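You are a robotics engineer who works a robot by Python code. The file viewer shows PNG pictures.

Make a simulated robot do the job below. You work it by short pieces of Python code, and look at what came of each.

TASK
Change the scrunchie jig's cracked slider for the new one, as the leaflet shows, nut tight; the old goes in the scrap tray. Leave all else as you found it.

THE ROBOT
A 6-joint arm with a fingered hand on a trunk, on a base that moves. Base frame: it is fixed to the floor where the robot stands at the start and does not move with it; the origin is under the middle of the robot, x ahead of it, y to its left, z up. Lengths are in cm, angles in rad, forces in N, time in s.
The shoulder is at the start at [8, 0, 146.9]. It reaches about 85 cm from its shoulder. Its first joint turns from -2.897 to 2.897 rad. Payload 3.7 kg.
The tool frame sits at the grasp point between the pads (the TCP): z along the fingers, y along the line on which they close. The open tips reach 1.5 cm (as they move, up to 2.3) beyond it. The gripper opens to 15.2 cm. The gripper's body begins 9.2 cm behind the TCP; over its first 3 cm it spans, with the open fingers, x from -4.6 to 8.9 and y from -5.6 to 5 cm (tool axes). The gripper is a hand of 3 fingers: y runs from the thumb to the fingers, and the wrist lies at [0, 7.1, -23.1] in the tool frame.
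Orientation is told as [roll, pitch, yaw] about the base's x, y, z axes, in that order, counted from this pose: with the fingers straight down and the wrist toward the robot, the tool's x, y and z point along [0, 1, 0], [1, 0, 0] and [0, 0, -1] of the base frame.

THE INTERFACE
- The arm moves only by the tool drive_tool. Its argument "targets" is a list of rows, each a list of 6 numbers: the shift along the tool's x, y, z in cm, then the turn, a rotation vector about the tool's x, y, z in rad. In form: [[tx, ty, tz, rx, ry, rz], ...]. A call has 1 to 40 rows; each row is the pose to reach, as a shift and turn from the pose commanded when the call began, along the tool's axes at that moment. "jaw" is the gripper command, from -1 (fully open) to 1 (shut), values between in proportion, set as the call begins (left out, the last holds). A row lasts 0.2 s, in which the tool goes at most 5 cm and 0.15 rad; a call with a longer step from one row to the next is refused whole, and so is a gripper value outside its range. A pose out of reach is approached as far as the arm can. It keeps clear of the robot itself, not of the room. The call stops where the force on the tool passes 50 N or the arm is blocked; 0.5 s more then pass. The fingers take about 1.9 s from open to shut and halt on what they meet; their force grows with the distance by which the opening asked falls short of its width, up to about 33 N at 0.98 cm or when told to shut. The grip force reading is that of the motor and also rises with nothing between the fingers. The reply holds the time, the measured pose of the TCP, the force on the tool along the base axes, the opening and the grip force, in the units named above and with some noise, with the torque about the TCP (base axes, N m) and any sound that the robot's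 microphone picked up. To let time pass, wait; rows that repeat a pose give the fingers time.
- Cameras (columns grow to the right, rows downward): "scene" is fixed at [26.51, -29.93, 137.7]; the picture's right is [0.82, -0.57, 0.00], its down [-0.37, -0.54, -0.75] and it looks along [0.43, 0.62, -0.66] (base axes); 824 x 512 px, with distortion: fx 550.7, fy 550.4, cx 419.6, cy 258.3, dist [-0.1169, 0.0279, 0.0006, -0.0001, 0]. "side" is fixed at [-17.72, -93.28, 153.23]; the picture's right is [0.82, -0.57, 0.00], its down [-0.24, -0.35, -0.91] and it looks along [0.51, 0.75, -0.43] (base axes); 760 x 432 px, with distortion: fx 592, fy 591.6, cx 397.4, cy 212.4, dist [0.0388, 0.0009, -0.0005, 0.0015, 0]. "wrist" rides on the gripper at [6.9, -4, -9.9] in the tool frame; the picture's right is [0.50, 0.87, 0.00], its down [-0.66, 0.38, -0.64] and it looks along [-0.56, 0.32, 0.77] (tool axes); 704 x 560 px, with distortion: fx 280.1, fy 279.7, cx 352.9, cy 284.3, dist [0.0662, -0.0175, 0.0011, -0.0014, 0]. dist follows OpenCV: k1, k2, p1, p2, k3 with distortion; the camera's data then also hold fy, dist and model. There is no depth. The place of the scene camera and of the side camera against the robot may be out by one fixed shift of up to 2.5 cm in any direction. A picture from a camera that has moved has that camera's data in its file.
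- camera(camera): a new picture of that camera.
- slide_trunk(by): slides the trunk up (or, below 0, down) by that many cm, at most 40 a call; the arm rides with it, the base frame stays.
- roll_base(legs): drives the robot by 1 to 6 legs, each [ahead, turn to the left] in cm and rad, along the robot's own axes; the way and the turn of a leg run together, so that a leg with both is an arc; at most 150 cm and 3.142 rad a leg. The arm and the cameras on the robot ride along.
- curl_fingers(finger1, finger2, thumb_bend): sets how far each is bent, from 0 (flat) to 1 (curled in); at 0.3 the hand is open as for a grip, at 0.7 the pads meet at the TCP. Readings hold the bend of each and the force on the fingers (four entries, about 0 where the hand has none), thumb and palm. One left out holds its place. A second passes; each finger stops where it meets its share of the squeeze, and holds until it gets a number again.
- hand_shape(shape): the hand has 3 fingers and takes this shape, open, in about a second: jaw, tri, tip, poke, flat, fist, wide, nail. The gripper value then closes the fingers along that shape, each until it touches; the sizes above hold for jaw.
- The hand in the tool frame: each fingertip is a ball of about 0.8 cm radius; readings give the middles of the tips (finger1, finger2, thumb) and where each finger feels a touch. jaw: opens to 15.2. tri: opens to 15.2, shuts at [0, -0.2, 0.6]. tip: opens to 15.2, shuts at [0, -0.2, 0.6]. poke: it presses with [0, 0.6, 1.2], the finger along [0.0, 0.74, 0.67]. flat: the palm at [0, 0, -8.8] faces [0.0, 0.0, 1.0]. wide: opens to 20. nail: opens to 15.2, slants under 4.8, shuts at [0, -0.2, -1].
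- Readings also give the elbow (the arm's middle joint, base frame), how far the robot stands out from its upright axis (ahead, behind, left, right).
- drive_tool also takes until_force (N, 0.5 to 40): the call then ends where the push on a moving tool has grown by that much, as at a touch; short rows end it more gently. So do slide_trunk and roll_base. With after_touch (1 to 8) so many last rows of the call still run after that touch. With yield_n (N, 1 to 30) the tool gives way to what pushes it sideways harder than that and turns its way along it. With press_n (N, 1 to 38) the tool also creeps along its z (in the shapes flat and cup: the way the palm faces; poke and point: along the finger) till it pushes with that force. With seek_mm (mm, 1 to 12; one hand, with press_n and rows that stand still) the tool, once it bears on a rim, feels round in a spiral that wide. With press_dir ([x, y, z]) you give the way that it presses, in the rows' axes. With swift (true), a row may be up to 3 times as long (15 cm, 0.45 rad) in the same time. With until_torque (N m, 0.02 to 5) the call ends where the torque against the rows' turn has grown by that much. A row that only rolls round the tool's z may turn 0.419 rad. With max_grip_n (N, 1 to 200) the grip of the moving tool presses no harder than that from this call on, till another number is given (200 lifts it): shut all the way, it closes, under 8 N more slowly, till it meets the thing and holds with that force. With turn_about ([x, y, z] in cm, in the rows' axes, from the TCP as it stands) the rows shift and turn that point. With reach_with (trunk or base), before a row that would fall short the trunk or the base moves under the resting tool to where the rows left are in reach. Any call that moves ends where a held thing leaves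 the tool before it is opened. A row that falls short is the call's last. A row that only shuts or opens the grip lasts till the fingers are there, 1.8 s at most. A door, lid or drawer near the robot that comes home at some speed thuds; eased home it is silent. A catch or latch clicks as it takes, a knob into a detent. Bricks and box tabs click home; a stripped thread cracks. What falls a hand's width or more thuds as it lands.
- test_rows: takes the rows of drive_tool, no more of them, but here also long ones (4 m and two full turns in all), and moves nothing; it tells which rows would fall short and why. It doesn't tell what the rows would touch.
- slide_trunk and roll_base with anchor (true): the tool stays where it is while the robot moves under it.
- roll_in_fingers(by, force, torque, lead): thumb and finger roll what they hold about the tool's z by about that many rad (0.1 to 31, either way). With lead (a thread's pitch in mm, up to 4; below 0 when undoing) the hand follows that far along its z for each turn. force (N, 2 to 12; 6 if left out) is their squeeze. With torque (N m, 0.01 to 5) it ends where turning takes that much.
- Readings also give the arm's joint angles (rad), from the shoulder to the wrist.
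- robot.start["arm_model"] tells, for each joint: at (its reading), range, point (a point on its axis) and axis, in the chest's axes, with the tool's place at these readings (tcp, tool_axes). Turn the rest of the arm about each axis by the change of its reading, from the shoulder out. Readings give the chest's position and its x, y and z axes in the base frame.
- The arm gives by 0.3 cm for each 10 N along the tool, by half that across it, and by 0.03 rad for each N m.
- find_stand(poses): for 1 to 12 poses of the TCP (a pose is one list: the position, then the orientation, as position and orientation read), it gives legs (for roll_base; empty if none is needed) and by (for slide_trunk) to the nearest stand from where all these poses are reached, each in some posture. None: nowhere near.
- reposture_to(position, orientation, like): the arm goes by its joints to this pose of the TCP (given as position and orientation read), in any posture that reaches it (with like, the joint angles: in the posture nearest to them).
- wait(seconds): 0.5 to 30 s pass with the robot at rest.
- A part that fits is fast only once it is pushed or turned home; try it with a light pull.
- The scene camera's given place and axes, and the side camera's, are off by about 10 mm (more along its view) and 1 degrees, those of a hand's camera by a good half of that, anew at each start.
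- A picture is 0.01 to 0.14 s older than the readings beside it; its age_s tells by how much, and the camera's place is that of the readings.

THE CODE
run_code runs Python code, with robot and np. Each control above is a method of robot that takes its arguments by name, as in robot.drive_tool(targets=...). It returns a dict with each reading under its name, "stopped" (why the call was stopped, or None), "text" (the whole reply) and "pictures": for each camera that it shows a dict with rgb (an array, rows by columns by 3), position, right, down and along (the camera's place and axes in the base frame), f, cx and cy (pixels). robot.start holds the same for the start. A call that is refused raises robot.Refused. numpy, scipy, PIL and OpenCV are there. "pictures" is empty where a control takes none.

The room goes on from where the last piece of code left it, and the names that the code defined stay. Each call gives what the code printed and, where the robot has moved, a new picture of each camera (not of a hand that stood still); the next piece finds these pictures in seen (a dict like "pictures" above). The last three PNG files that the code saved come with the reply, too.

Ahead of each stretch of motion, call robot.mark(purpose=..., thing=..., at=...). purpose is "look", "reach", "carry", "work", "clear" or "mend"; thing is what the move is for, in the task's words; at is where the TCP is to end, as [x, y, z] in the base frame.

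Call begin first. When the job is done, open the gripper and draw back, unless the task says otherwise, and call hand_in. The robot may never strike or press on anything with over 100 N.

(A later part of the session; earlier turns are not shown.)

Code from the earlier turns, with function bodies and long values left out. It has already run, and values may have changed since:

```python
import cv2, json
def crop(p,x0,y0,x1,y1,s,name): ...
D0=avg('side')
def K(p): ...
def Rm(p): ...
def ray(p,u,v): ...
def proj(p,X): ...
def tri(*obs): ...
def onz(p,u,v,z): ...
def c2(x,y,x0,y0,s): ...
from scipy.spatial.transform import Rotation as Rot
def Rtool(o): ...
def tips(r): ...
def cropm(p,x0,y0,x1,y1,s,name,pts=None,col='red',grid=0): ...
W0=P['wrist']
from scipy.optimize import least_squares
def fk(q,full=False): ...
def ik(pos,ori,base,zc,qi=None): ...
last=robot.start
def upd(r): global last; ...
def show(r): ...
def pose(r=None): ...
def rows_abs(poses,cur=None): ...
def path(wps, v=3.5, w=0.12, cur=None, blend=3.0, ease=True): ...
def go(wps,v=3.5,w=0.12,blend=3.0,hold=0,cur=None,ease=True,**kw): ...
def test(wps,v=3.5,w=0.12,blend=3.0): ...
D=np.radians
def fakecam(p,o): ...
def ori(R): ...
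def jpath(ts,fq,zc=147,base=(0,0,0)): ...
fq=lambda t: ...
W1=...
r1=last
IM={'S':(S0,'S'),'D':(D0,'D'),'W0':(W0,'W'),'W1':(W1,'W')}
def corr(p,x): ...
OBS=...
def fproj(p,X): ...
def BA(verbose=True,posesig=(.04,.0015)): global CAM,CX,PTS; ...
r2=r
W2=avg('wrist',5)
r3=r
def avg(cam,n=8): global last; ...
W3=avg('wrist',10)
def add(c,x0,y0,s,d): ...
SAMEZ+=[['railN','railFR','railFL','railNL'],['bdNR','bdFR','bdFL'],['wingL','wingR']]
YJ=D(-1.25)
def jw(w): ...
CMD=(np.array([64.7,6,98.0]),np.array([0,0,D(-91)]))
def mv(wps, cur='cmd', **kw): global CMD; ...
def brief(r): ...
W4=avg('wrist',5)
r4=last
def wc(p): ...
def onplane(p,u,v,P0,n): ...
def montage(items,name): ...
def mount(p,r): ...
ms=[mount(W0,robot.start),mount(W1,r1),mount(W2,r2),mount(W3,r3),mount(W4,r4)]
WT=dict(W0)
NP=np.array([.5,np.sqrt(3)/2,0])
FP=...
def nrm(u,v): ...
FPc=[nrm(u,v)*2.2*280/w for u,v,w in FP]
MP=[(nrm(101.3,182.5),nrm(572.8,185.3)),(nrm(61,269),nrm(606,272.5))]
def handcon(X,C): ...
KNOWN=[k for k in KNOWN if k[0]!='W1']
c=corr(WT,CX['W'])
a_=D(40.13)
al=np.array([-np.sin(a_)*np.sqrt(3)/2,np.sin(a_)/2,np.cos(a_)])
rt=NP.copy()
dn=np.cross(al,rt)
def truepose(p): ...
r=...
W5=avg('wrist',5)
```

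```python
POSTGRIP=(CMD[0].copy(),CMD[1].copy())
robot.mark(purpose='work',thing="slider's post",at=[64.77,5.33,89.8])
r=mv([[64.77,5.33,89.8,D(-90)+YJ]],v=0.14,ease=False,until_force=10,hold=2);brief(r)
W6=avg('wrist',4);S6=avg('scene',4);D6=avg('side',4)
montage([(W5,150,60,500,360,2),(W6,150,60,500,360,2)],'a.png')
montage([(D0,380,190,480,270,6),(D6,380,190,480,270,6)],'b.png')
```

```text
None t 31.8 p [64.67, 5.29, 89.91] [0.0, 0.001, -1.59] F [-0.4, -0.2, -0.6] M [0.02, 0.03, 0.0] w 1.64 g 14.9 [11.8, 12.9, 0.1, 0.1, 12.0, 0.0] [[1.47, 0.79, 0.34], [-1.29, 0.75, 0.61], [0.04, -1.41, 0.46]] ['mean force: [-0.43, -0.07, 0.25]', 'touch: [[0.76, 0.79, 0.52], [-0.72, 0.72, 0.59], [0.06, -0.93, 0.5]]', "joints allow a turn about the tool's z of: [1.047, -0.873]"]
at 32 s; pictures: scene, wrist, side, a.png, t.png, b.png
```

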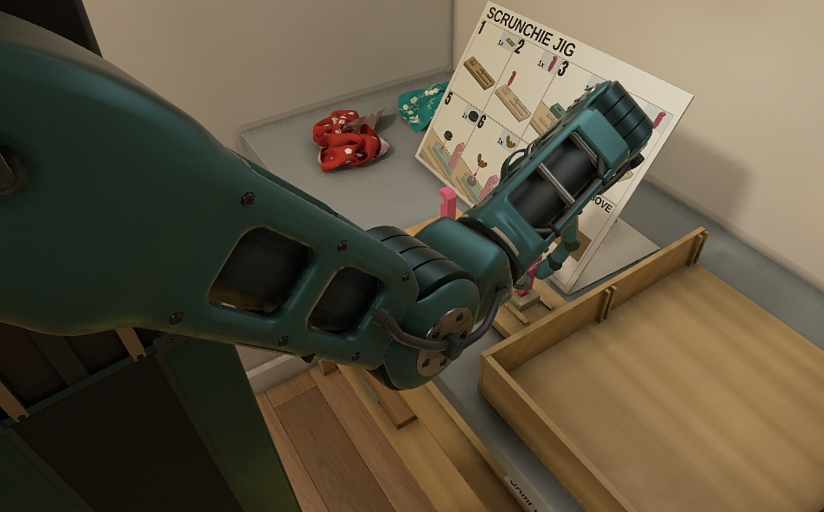

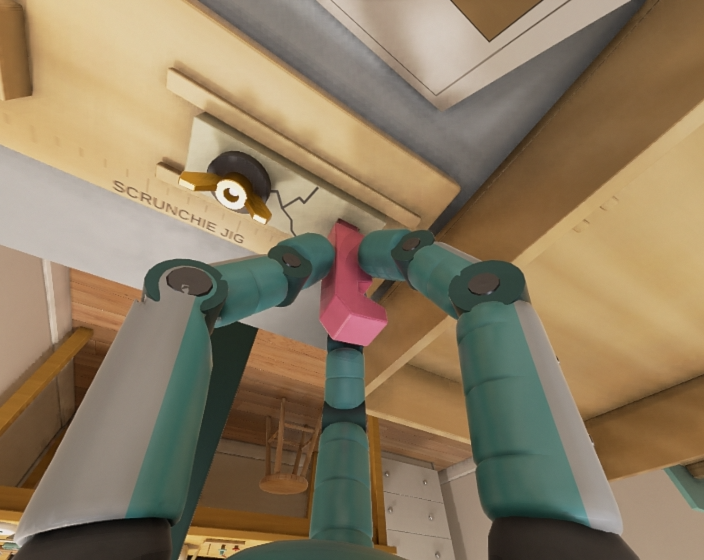

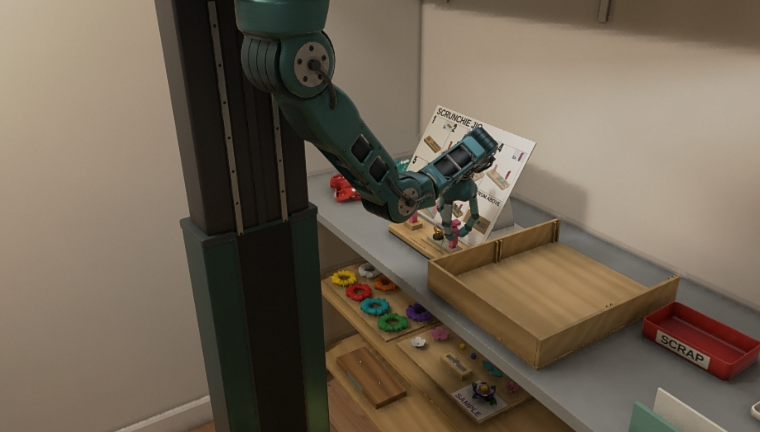

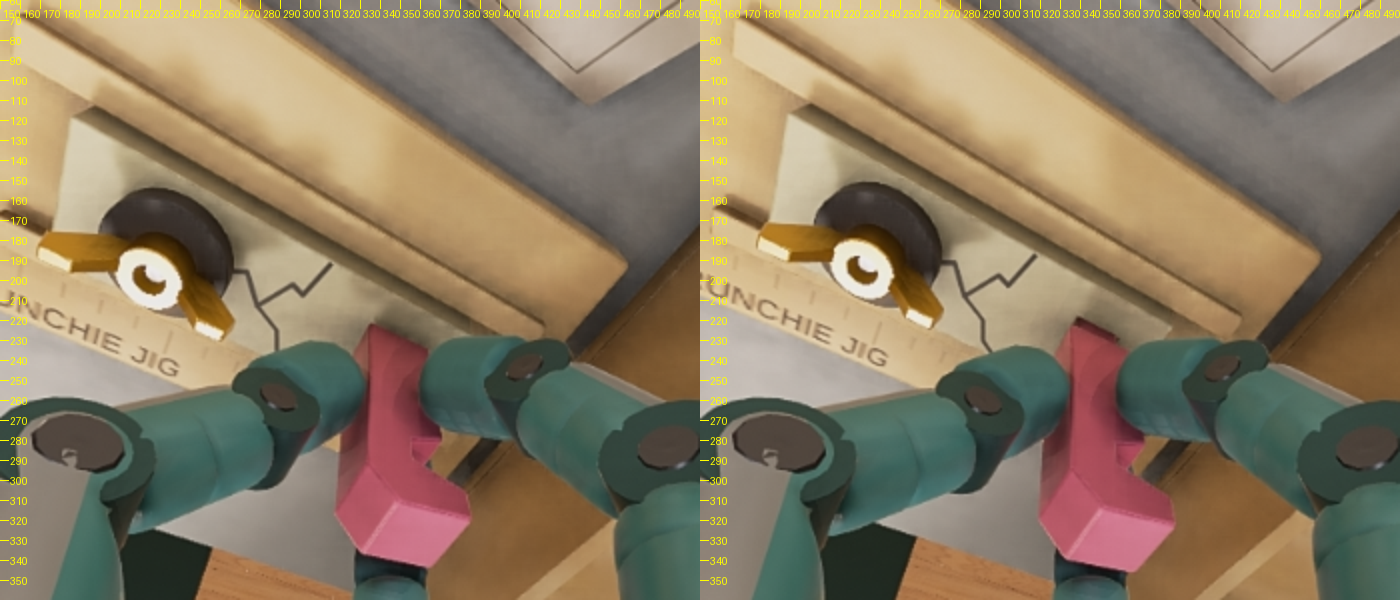

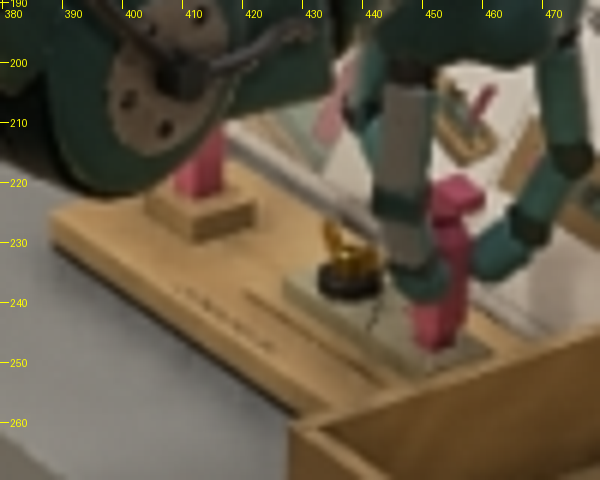

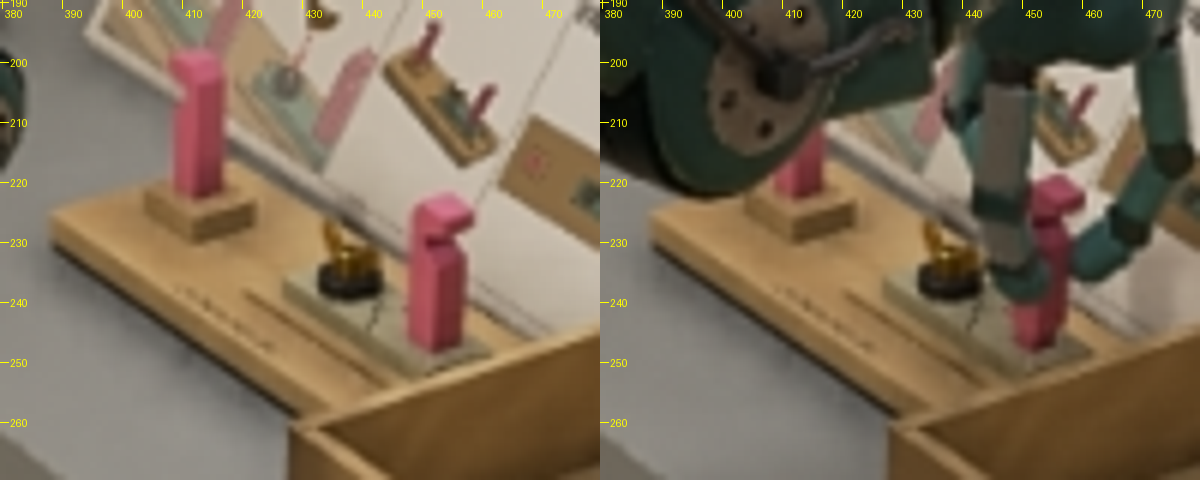

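```python
robot.mark(purpose='carry',thing="slider's post",at=[64.77,5.33,92.5])
r=mv([[64.77,5.33,92.5,D(-90)+YJ]],v=0.6,until_force=10);brief(r);r7=r
W7=avg('wrist',6);S7=avg('scene',6);D7=avg('side',8)
cropm(W7,270,170,430,360,6,'a.png',grid=10)
montage([(S7,490,220,570,320,7),(D7,430,200,480,260,12)],'b.png')
```

```text
None t 33.6 p [64.81, 5.34, 92.58] [0.002, 0.001, -1.59] F [-0.5, 0.3, 0.6] M [0.01, -0.01, 0.0] w 1.64 g 14.8 [12.2, 12.7, 0.0, 0.0, 11.6, 0.0] [[1.47, 0.79, 0.34], [-1.29, 0.75, 0.61], [0.04, -1.41, 0.46]] ['touch: [[0.88, 0.76, 0.5], [-0.8, 0.74, 0.54], [0.02, -0.89, 0.5]]', "joints allow a turn about the tool's z of: [1.047, -0.524]"]
at 34 s; pictures: scene, wrist, side, a.png, t.png, b.png
```

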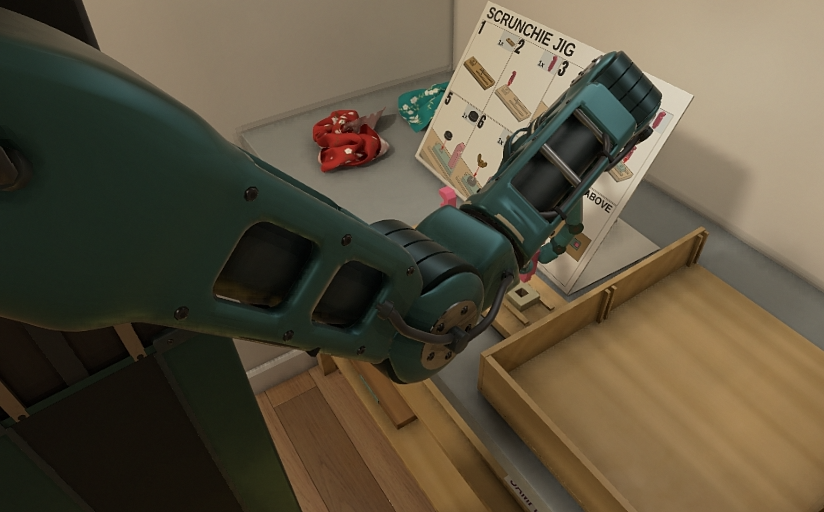

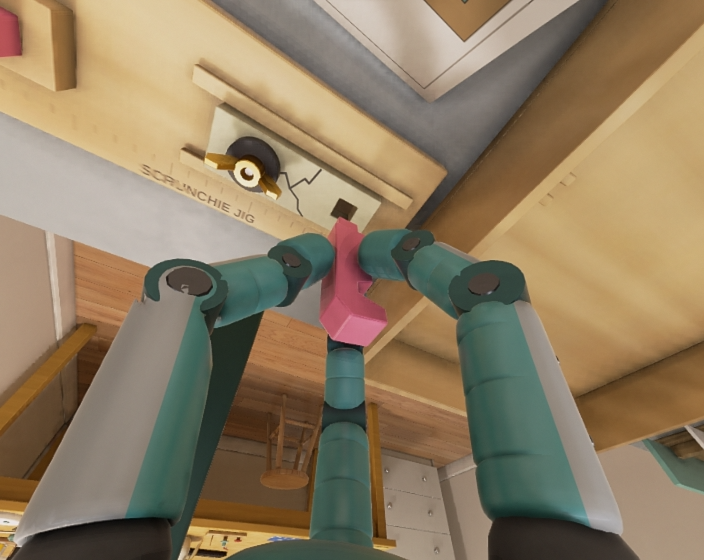

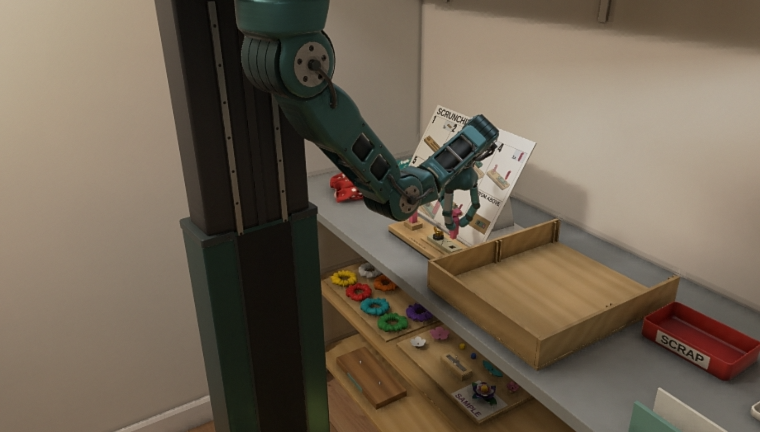

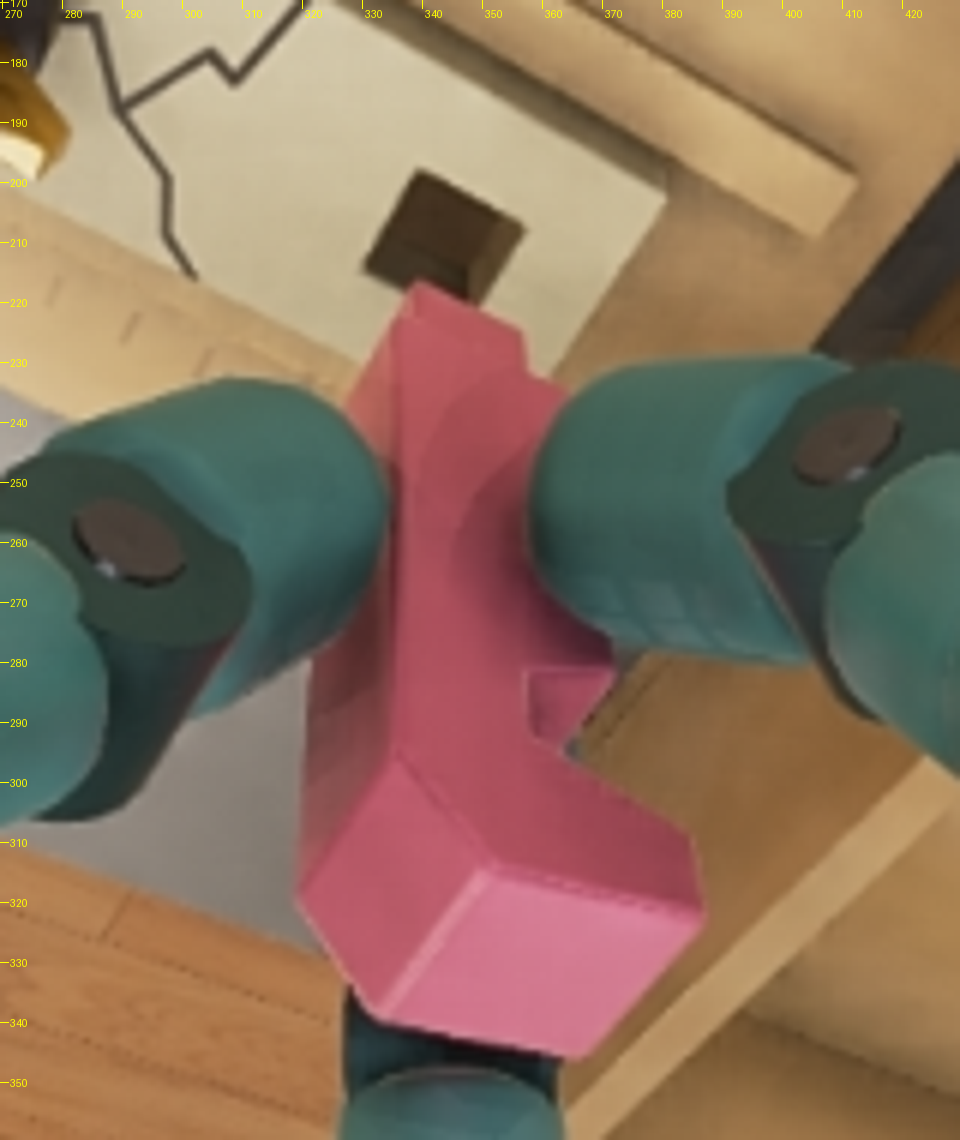

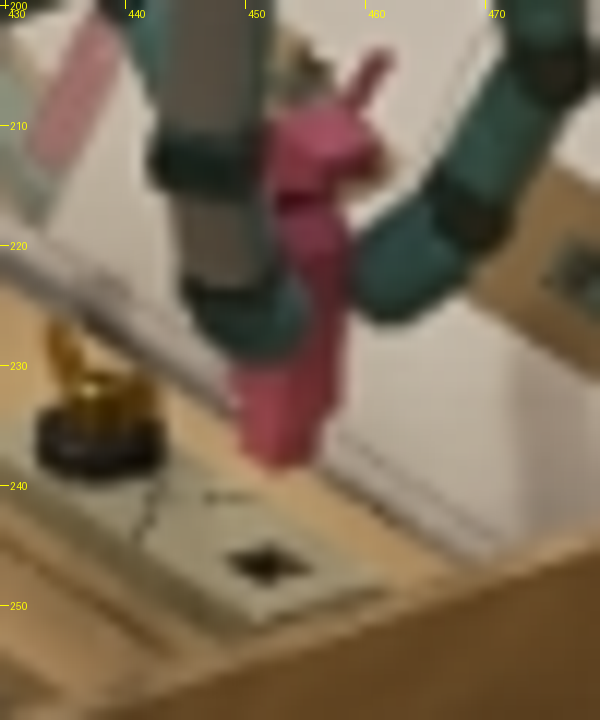

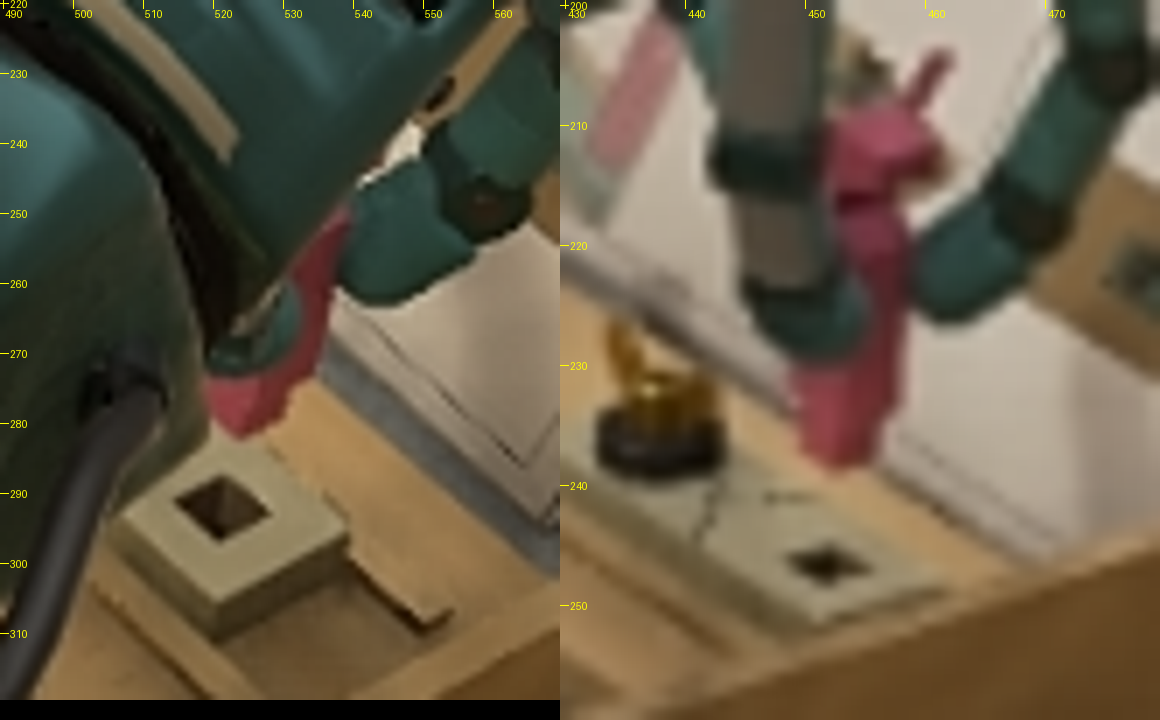

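```python
IM['W5']=(W5,'W');IM['W7']=(W7,'W')
add('W5',150,60,3,{'nut':(224,418),'p2_tipN':(646,852),'p2_tipF':(707,775),'p2_topN':(541,826),'p2_topF':(595,750),'p2_botFL':(557,485),'p2_botFR':(642,524),'crack':(387,456),'crack2':(455,442),'crack3':(498,396),'leafBRin':(866,108),'sl_FL':(105,178),'bdFR':(943,400),'railFL':(19,76),'p2_shF':(553,696),'p2_shN':(502,771),'wingL':(81,388),'wingR':(315,495)})
add('W7',270,170,6,{'crack':(121,108),'crack2':(236,81),'crack4':(196,279),'sl_FR':(667,201),'railFR':(817,238),'so_FL':(421,168),'so_FR':(526,230),'so_NL':(361,271)})
add('S',490,220,7,{'so_FL':(222,474),'so_FR':(270,513),'so_NL':(174,501),'so_NR':(220,542)})
OBS['so_NR']['D']=c2(268,584,430,200,12)+(2,)
SAMEZ[1]+=['so_FL','so_FR','so_NL','so_NR']
BA(False,posesig=(.06,.0015));print(CX['W'].round(3))
for n in ('nut','p2_botFL','p2_botFR','p2_botNL','p2_botNR','p2_topN','p2_topF','p2_tipN','p2_tipF','p2_shF','p2_shN','drFLb','sl_FL','sl_FR','sl_NL','sl_NR','so_FL','so_FR','so_NL','so_NR','wingL','wingR'): print(n,PTS[n].round(2))
SOCK=np.mean([PTS[n] for n in('so_FL','so_FR','so_NL','so_NR')],0);print('socket',SOCK)
def fitpose(cam,model,uv,R0_,t0,sig=None,prior=None):
    model=np.array(model,float);uv=np.array(uv,float)
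    def f(x):
        X=model@(Rot.from_rotvec(x[3:]).as_matrix()@R0_).T+t0+x[:3];r=((fproj(cam,X)-uv)/.5).ravel()
        return np.r_[r,x/np.array(prior or [9,9,9,9,9,9])]
    s=least_squares(f,np.zeros(6));sd=np.sqrt(np.diag(np.linalg.inv(s.jac.T@s.jac)))
    return t0+s.x[:3],Rot.from_rotvec(s.x[3:]).as_matrix()@R0_,s.fun[:-6].reshape(-1,2)*.5,sd
PN=['p2_tipN','p2_tipF','p2_topN','p2_topF','p2_shF','p2_shN','p2_botFL']
PM=np.array([PTS[n]-SOCK for n in PN])
uv7=[c2(x,y,270,170,6) for x,y in [(582,1058),(706,914),(376,1017),(488,864),(396,750),(297,893),(399,316)]]
t,R,res,sd=fitpose(CAM['W7'],PM,uv7,np.eye(3),SOCK+[0,0,3.4],prior=[.3,.3,.1,1,1,1]);print(t,Rot.from_matrix(R).as_rotvec().round(3),res.round(1).tolist(),sd.round(3))
for uv in [(419,281),(522,330)]:
    print('tenon',[onplane(CAM['W7'],*c2(*uv,270,170,6),t+R@[0,0,-h],R[:,2]).round(2)-t for h in (1.0,1.2,1.4)])
A_=(17.95,-2.9,-1.501)
for p in [(56,28.5,86.9),(56,28.5,96),(54,16,83),(55,7,82.5)]: print(p,[ik(p,[0,0,D(y)],A_,137) for y in (-91,149)])
```

```text
[ 0.318 -0.163  0.224  0.001 -0.005 -0.002]
nut [64.9  11.16 87.2 ]
p2_botFL [65.52  6.29 85.63]
p2_botFR [65.5   4.61 85.57]
p2_botNL [64.09  6.3  85.57]
p2_botNR [64.01  4.68 85.54]
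p2_topN [64.02  5.71 91.82]
p2_topF [65.52  5.7  91.79]
p2_tipN [63.97  4.19 91.66]
p2_tipF [65.53  4.12 91.55]
p2_shF [65.5   6.26 91.1 ]
p2_shN [64.08  6.32 91.16]
drFLb [52.48 -1.22 82.1 ]
sl_FL [66.58 13.54 85.6 ]
sl_FR [66.35  3.64 85.49]
sl_NL [63.27 13.61 85.49]
sl_NR [63.08  3.71 85.53]
so_FL [65.44  6.08 85.53]
so_FR [65.4   4.8  85.55]
so_NL [64.14  6.11 85.54]
so_NR [64.12  4.74 85.56]
wingL [64.92 12.65 88.04]
wingR [64.85  9.66 88.05]
socket [64.77569592  5.43227422 85.54348486]
[64.91894861  5.37678599 89.07795476] [0.034 0.006 0.019] [[-0.9, 0.0], [0.3, -1.0], [-0.2, -0.7], [-0.3, -0.4], [0.8, 0.6], [-0.1, 1.5], [0.4, -0.1]] [0.038 0.029 0.04  0.005 0.006 0.009]
tenon [array([ 0.58105139,  0.66321401, -0.97795476]), array([ 0.49105139,  0.62321401, -1.17795476]), array([ 0.40105139,  0.58321401, -1.38795476])]
tenon [array([ 0.59105139, -0.41678599, -1.01795476]), array([ 0.50105139, -0.46678599, -1.21795476]), array([ 0.40105139, -0.52678599, -1.41795476])]
(56, 28.5, 86.9) [(array([-2.21,  0.63,  0.  ,  1.01,  0.54, -1.19,  2.21]), 0.0), (array([-2.44,  0.84,  0.  ,  0.59, -0.71, -1.41, -1.55]), 0.0)]
(56, 28.5, 96) [(array([-2.21,  0.67,  0.  ,  1.29,  0.5 , -1.47,  2.38]), 0.0), (array([-2.44,  0.81,  0.  ,  1.02, -0.7 , -1.71, -1.8 ]), 0.0)]
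(54, 16, 83) [(array([-2.01,  0.32,  0.  ,  1.39,  0.6 , -1.36,  2.08]), 0.0), (array([-2.3 ,  0.38,  0.  ,  1.3 , -0.68, -1.51, -1.82]), 0.0)]
(55, 7, 82.5) [(array([-1.79,  0.24,  0.  ,  1.5 ,  0.66, -1.51,  1.91]), 0.0), (array([-2.12,  0.22,  0.  ,  1.52, -0.63, -1.45, -2.  ]), 0.0)]
at 34 s; pictures: none, as the robot has not moved
```

```python
YA=D(-90)+YJ
robot.mark(purpose='carry',thing="slider's post",at=[55.5,28.5,86.8])
r=mv([[58,8,93.5,0,0,YA],[55.5,28.5,92,-.025,-.004,YA],[55.5,28.5,87.8,-.025,-.004,YA]],v=3.2,blend=4);brief(r)
r=mv([[55.5,28.5,86.0,-.025,-.004,YA]],v=0.15,ease=False,until_force=2);brief(r);r8=r
W8=avg('wrist',6);D8=avg('side',6)
cropm(W8,270,170,430,360,5,'a.png',grid=10)
```

```text
stopped in row 7: the held thing left the tool; the commanded pose is now the measured one t 35.5 p [56.9, 16.54, 92.82] [-0.007, -0.006, -1.59] F [0.8, -0.4, 0.2] M [0.03, 0.02, 0.0] w 1.36 g 14.9 [0.0, 0.0, 0.1, 0.0, 0.0, 0.0] [[0.72, 0.48, 0.35], [-0.73, 0.38, 0.3], [0.01, -0.4, -0.06]] ["joints allow a turn about the tool's z of: [0.698, -0.698]", 'stopped in row 7: the held thing left the tool; the commanded pose is now the measured one']
Traceback (most recent call last):
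  File "code26", line 5, in <module>
    r=mv([[55.5,28.5,86.0,-.025,-.004,YA]],v=0.15,ease=False,until_force=2);brief(r);r8=r
  File "code17", line 9, in mv
    r=go(wps,cur=c,**kw); a=wps[-1]
  File "code5", line 37, in go
    r=upd(robot.drive_tool(targets=rows,**kw)); return r
          ~~~~~~~~~~~~~~~~^^^^^^^^^^^^^^^^^^^
Refused: the rows must be a list of 1 to 40 entries
at 36 s; pictures: scene, wrist, side
```

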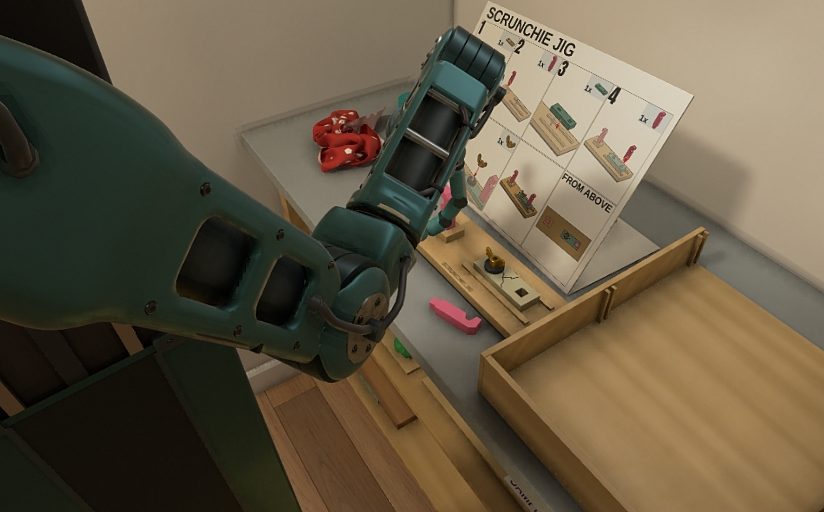

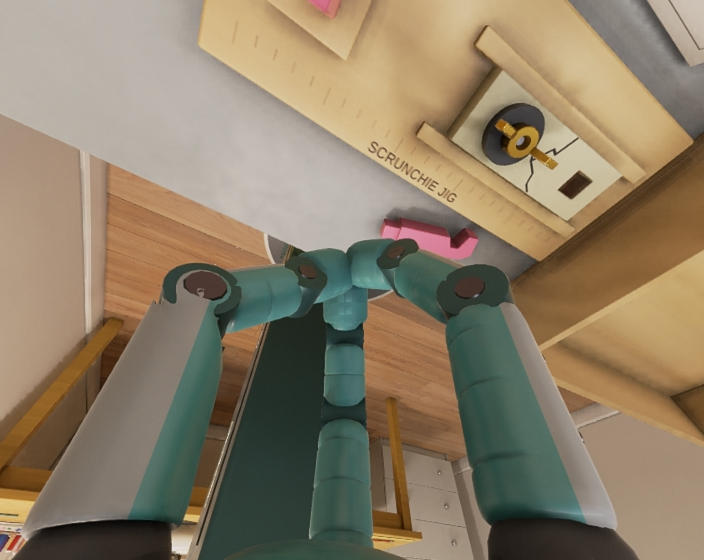

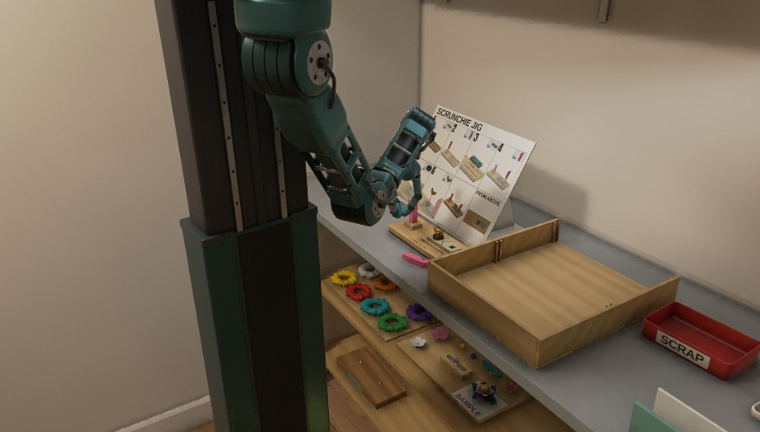

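```python
r8=last;W8=avg('wrist',6);S8=avg('scene',6);D8=avg('side',6)
montage([(W8,370,200,490,280,7),(S8,420,285,495,345,9)],'a.png')
cropm(W8,440,60,630,230,6,'b.png',grid=10)
cropm(W5,155,140,285,245,9,'c.png',grid=10)
print(truepose(W8),r8['position'])
```

```text
(array([56.95301221, 16.69741048, 92.91844848]), array([-0.00702057, -0.0073252 , -1.59064481])) [56.9, 16.54, 92.82]
at 36 s; pictures: a.png, b.png, c.png
```

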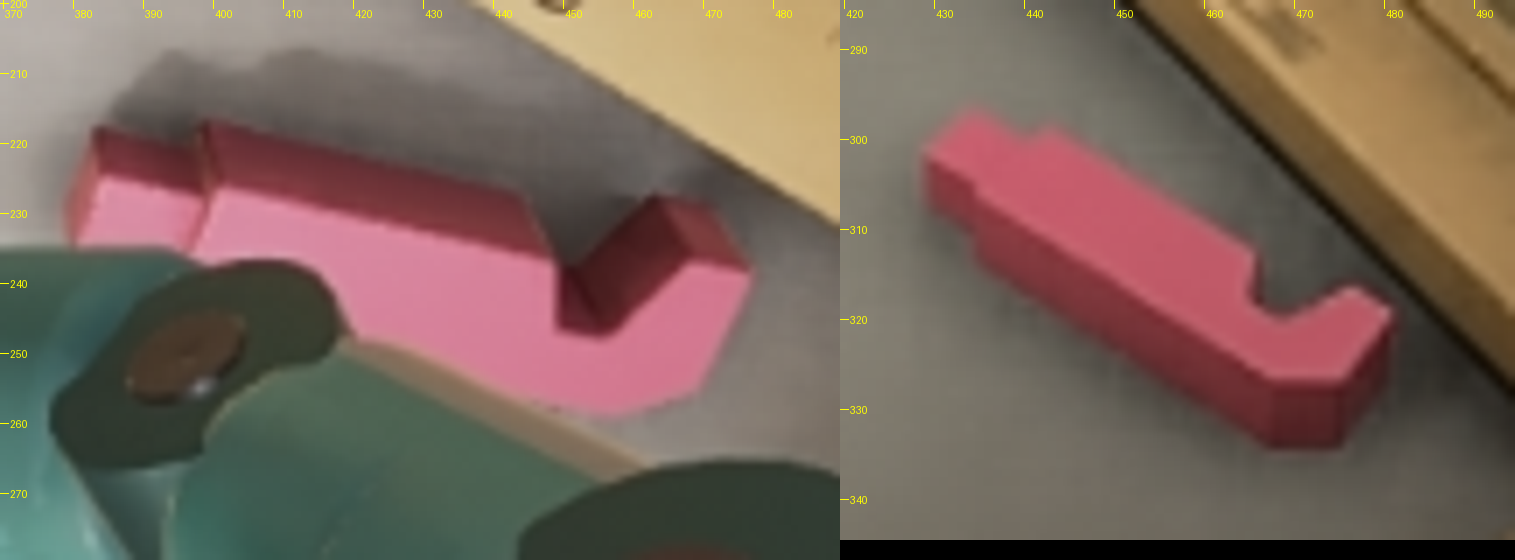

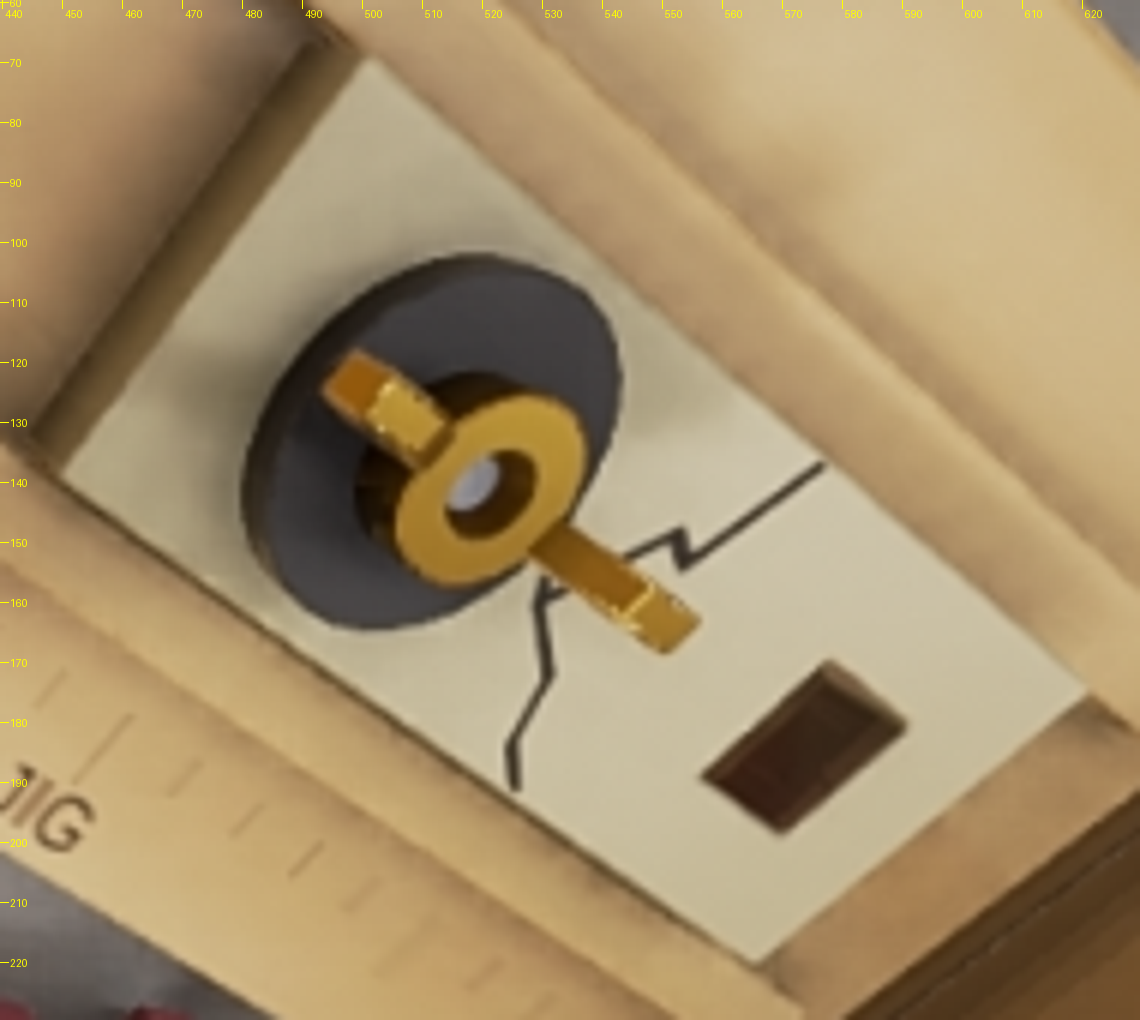

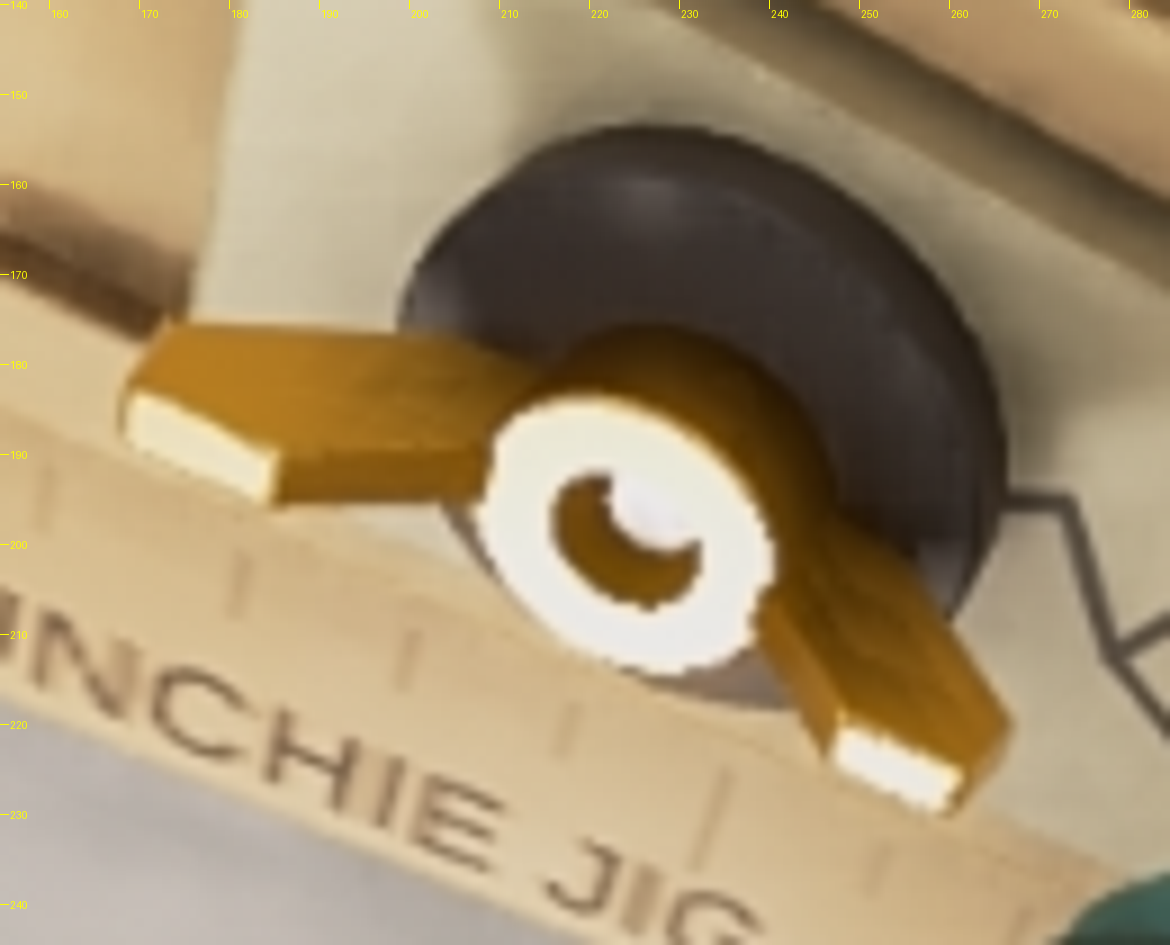

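```python
IM['W8']=(W8,'W')
add('W8',440,60,6,{'nut':(491,491),'crack':(540,600),'crack2':(686,567),'crack3':(824,465),'crack4':(517,790),'sl_FL':(371,57),'sl_NL':(62,478),'sl_FR':(1088,692),'sl_NR':(756,963),'so_FL':(829,659),'so_FR':(909,725),'so_NL':(699,776),'so_NR':(781,835),'stud':(473,484)})
add('W5',155,140,9,{'stud':(657,507),'nut':(626,537)});add('W3',220,50,6,{'stud':(372,591)})
add('W8',370,200,7,{'lp_shF':(219,185),'lp_tenF':(100,175),'lp_tenB':(74,246),'lp_notch':(555,261),'lp_hk1':(689,261),'lp_hk2':(750,269),'lp_top':(698,390)})
add('S',420,285,9,{'lp_shF':(1053-840,126),'lp_tenF':(977-840,104),'lp_tenB':(922-840,151),'lp_notch':(1255-840,250),'lp_hk1':(1357-840,287),'lp_hk2':(1394-840,311),'lp_top':(1340-840,380)})
SAMEZ.append(['lp_shF','lp_notch','lp_hk1','lp_hk2','lp_top']);SAMEZ.append(['lp_tenF','lp_tenB'])
BA(False,posesig=(.06,.0015));print(CX['W'].round(3))
for n in OBS:
    if n[:2] in('lp','so','sl') or n in('nut','stud','drFLb','bdNR','bdFR','railN'): print(n,PTS[n].round(2))
zt=PTS['lp_shF'][2];S=CAM['S']
for nm,xy in [('back sh',(975,193)),('back top',(1266,377)),('back bot',(975,257))]: print(nm,onz(S,*c2(xy[0]-840,xy[1],420,285,9),zt if nm!='back bot' else 82.1))
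c=CAM['W5'];N=PTS['nut']
for nm,xy,z in [('hubtop',(586,396),N[2]),('hubtop',(775,556),N[2]),('hubtop',(478,510),N[2]),('hole',(552,515),N[2]),('hole',(702,555),N[2])]:
    print(nm,np.linalg.norm((onz(c,*c2(*xy,155,140,9),z)-N)[:2]).round(2))
for z in (85.53,85.9,86.1,86.3):
    print(z,[np.linalg.norm((onz(c,*c2(*xy,155,140,9),z)-N)[:2]).round(2) for xy in [(660,124),(880,215),(660,178),(860,268),(740,708),(450,515),(660,325),(790,395)]])
for xy in [(133,392),(280,452),(170,322),(490,445),(525,368),(845,712),(962,768),(1012,722),(840,520)]:
    print('wing',(onplane(c,*c2(*xy,155,140,9),N+[.16,0,0],[1,-.02,0])-N).round(2))
```

```text
[ 0.307 -0.259  0.231  0.002 -0.005  0.   ]
nut [64.92 11.21 87.17]
sl_NR [63.11  3.76 85.48]
railN [62.18  1.82 84.46]
drFLb [52.51 -1.19 82.06]
sl_FL [66.6  13.59 85.54]
sl_FR [66.4   3.7  85.49]
sl_NL [63.27 13.66 85.44]
bdNR [59.8   0.91 84.08]
bdFR [69.57  0.76 84.11]
so_FL [65.47  6.13 85.48]
so_FR [65.43  4.86 85.5 ]
so_NL [64.17  6.16 85.49]
so_NR [64.15  4.86 85.48]
stud [64.91 11.2  86.84]
lp_shF [56.91 12.   83.45]
lp_tenF [56.33 13.13 83.26]
lp_tenB [55.35 12.87 83.16]
lp_notch [57.9   8.21 83.46]
lp_hk1 [58.61  6.88 83.43]
lp_hk2 [58.83  6.21 83.41]
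lp_top [57.36  5.57 83.45]
back sh [55.24 11.51 83.45]
back top [56.54  6.23 83.45]
back bot [55.22 11.48 82.1 ]
hubtop 0.66
hubtop 0.62
hubtop 0.69
hole 0.36
hole 0.29
85.53 [np.float64(1.35), np.float64(1.34), np.float64(1.11), np.float64(1.05), np.float64(1.76), np.float64(1.76), np.float64(0.5), np.float64(0.27)]
85.9 [np.float64(1.46), np.float64(1.5), np.float64(1.22), np.float64(1.22), np.float64(1.54), np.float64(1.53), np.float64(0.56), np.float64(0.45)]
86.1 [np.float64(1.53), np.float64(1.59), np.float64(1.29), np.float64(1.31), np.float64(1.42), np.float64(1.41), np.float64(0.61), np.float64(0.55)]
86.3 [np.float64(1.6), np.float64(1.68), np.float64(1.36), np.float64(1.41), np.float64(1.31), np.float64(1.29), np.float64(0.68), np.float64(0.66)]
wing [0.19 1.71 0.92]
wing [0.18 1.19 0.87]
wing [0.2  1.84 0.29]
wing [0.17 0.64 0.07]
wing [ 0.18  0.76 -0.71]
wing [ 0.14 -1.16  0.87]
wing [ 0.13 -1.7   0.89]
wing [ 0.12 -1.81  0.32]
wing [ 0.15 -0.71 -0.73]
at 36 s; pictures: none, as the robot has not moved
```

```python
class Stop(Exception): pass
def ok(r):
    brief(r)
    if r['stopped']: raise Stop(r['stopped'])
    return r
STUD=np.array([64.92,11.21])
CMD=pose()
robot.mark(purpose='reach',thing='wing nut',at=[64.92,11.21,87.85])
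r=ok(upd(robot.hand_shape(shape='tip')))
YN=D(-120)+YJ
r=ok(mv([[61,13,94,D(-105)],[64.92,11.21,92.5,YN],[64.92,11.21,90.5,YN]],v=2.0,w=0.1,blend=2,jaw=jw(4.9),hold=1));r9=r
W9=avg('wrist',5);cropm(wc(W9),220,140,470,360,5,'a.png',[PTS['nut'],[*truepose(W9)[0][:2],87.17]],grid=10);print(truepose(W9))
```

```text
None t 36.9 p [56.99, 16.62, 92.83] [-0.01, -0.006, -1.589] F [-0.5, 0.0, 0.2] M [0.02, -0.03, 0.03] w 14.09 g 0.0 [0.0, 0.1, 0.1, 0.0, 0.0, 0.1] [[6.99, 3.89, 0.82], [-7.01, 4.08, 0.76], [-0.09, -8.14, 0.67]] []
None t 39.3 p [64.97, 11.24, 90.55] [-0.002, -0.003, -2.118] F [0.0, 0.2, -0.1] M [0.0, 0.02, -0.02] w 4.88 g 0.0 [0.0, 0.0, 0.0, 0.1, 0.1, 0.0] [[2.42, 1.39, 0.5], [-2.34, 1.38, 0.51], [0.02, -3.24, 0.51]] ["joints allow a turn about the tool's z of: [0.349, -1.571]"]
(array([64.86935152, 11.27831551, 90.60617724]), array([-1.35147967e-03, -4.17962997e-03, -2.11775101e+00]))
at 39 s; pictures: scene, wrist, side, a.png
```

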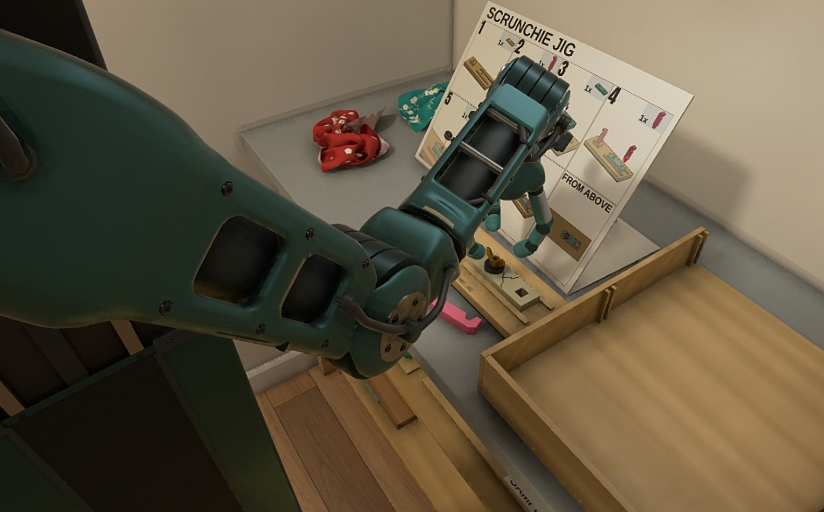

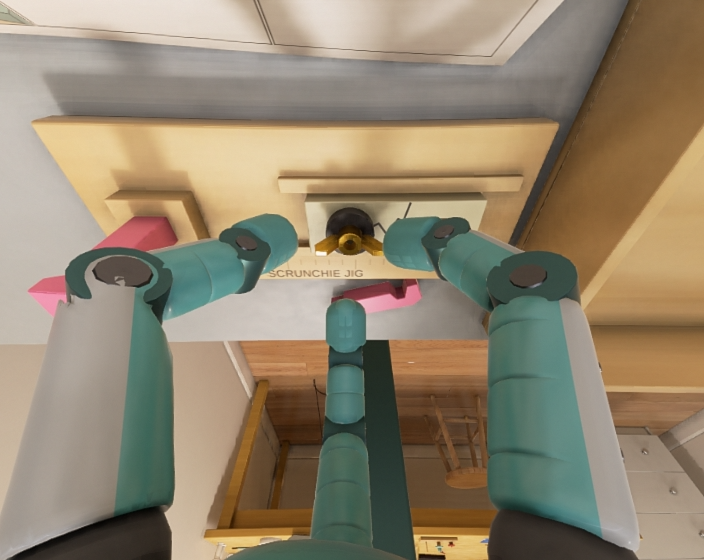

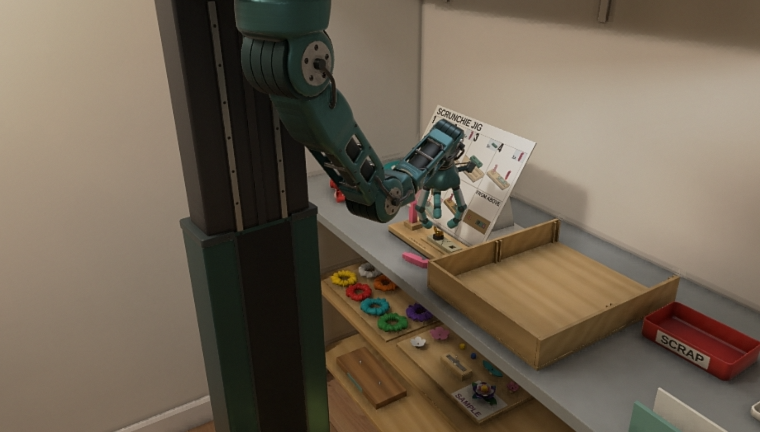

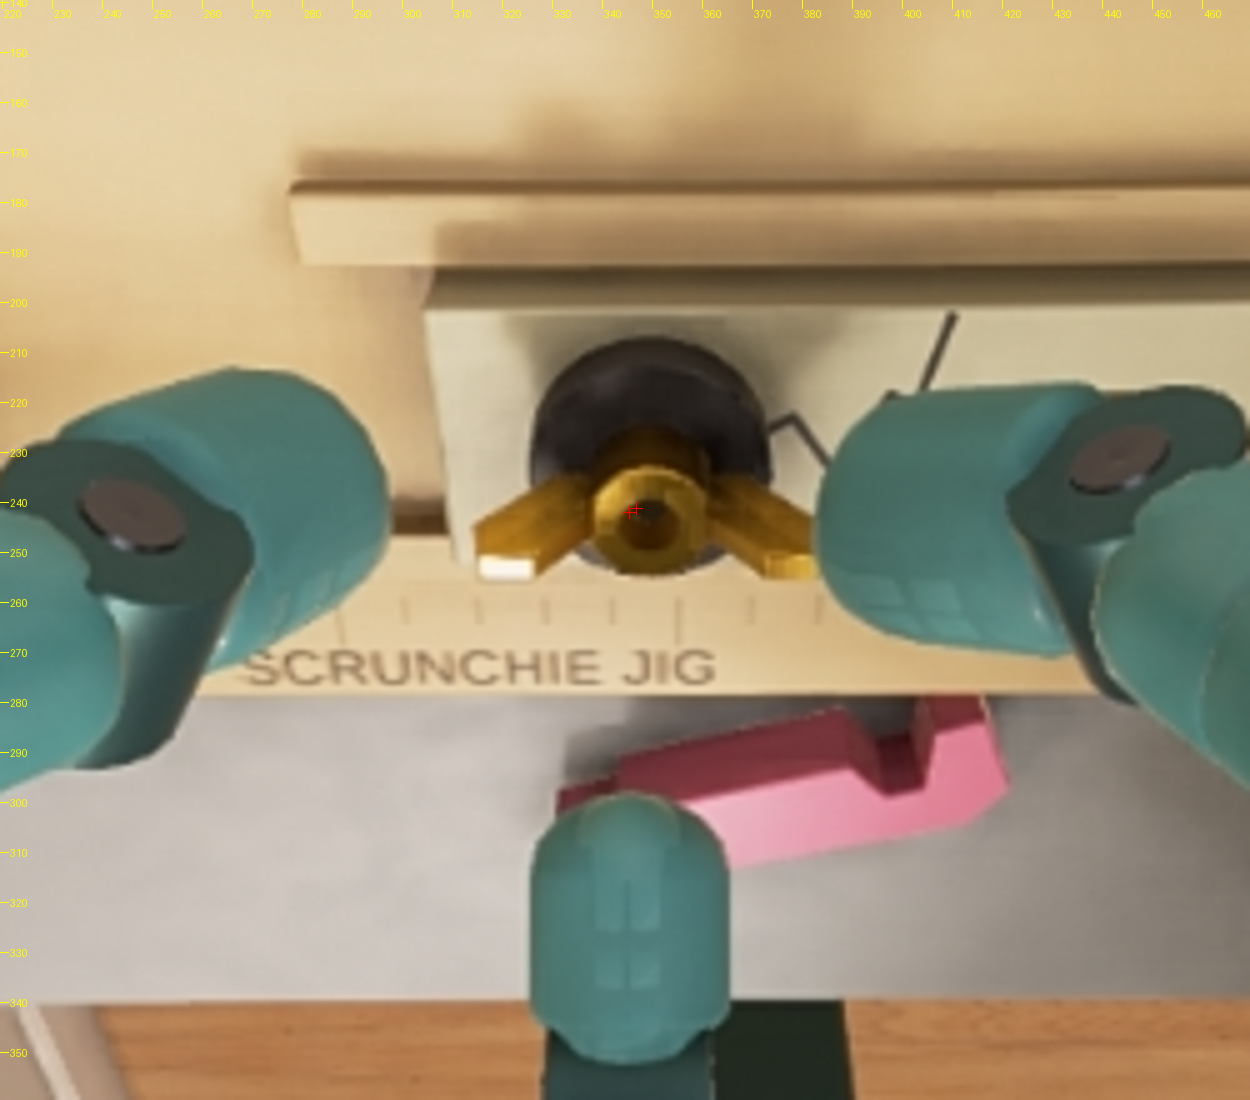

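```python
WTc=corr(WT,CX['W'])
def tool_at(u,v,zt): return onplane(WTc,u,v,[0,0,zt],[0,0,1])
q=tool_at(349.5,243.6,90.56-87.17);off=Rtool(CMD[1])@q;print(q.round(2),off.round(2))
NUTXY=CMD[0][:2]+off[:2];print(NUTXY)
r=ok(mv([[*NUTXY,87.85,YN]],v=0.9,until_force=4))
robot.mark(purpose='work',thing='wing nut',at=[*NUTXY,87.9])
r=upd(robot.roll_in_fingers(by=-3.14,force=8,lead=-1.0));print(r['text']);r10=r
W10=avg('wrist',5);cropm(wc(W10),220,140,470,360,5,'a.png',grid=10)
```

```text
[0.06 0.2  3.39] [-0.05 -0.2  -3.39]
[64.86516854 11.0070344 ]
None t 40.9 p [64.99, 11.06, 87.96] [-0.002, -0.003, -2.118] F [-0.1, 0.0, 0.1] M [-0.03, 0.03, -0.02] w 4.91 g 0.0 [0.0, 0.1, 0.1, 0.1, 0.0, 0.0] [[2.83, 1.6, 0.56], [-2.81, 1.57, 0.61], [0.05, -3.29, 0.61]] ["joints allow a turn about the tool's z of: [0.349, -1.396]"]
clock: 67.9
position: [64.89, 11.45, 88.65]
orientation: [0.002, -0.009, -1.082]
contact_force: [0.2, -0.2, 1.2]
mean force: [-0.24, -0.23, 0.78]
moment: [-0.01, -0.02, -0.01]
grip_width: 1.86
finger_force: 0.1
shape: tip
bend: [0.65, 0.65, 0.65]
finger forces: [0.1, 0.0, 0.1, 0.1, 0.0, 0.1]
fingertips: [[1.57, 0.92, 0.59], [-1.47, 0.82, 0.67], [-0.03, -1.7, 0.59]]
joint angles: [-1.813, 0.742, 0.0, 0.866, 0.686, -1.71, 1.457]
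elbow: [42.98, -2.81, 114.13]
trunk travel left (down, up): [-73.1, 10.9]
robot x, y, heading: [17.95, -2.91, -1.501]
stands out: [26.8, 26.8, 55.5, 30.4]
chest position: [18.21, -2.8, 137.04]
chest axes: [[0.0715, -0.9974, 0.0001], [0.9974, 0.0715, -0.0002], [0.0002, 0.0001, 1.0]]
fingers rolled: -3.142
strokes: 3
at 68 s; pictures: scene, wrist, side, a.png
```

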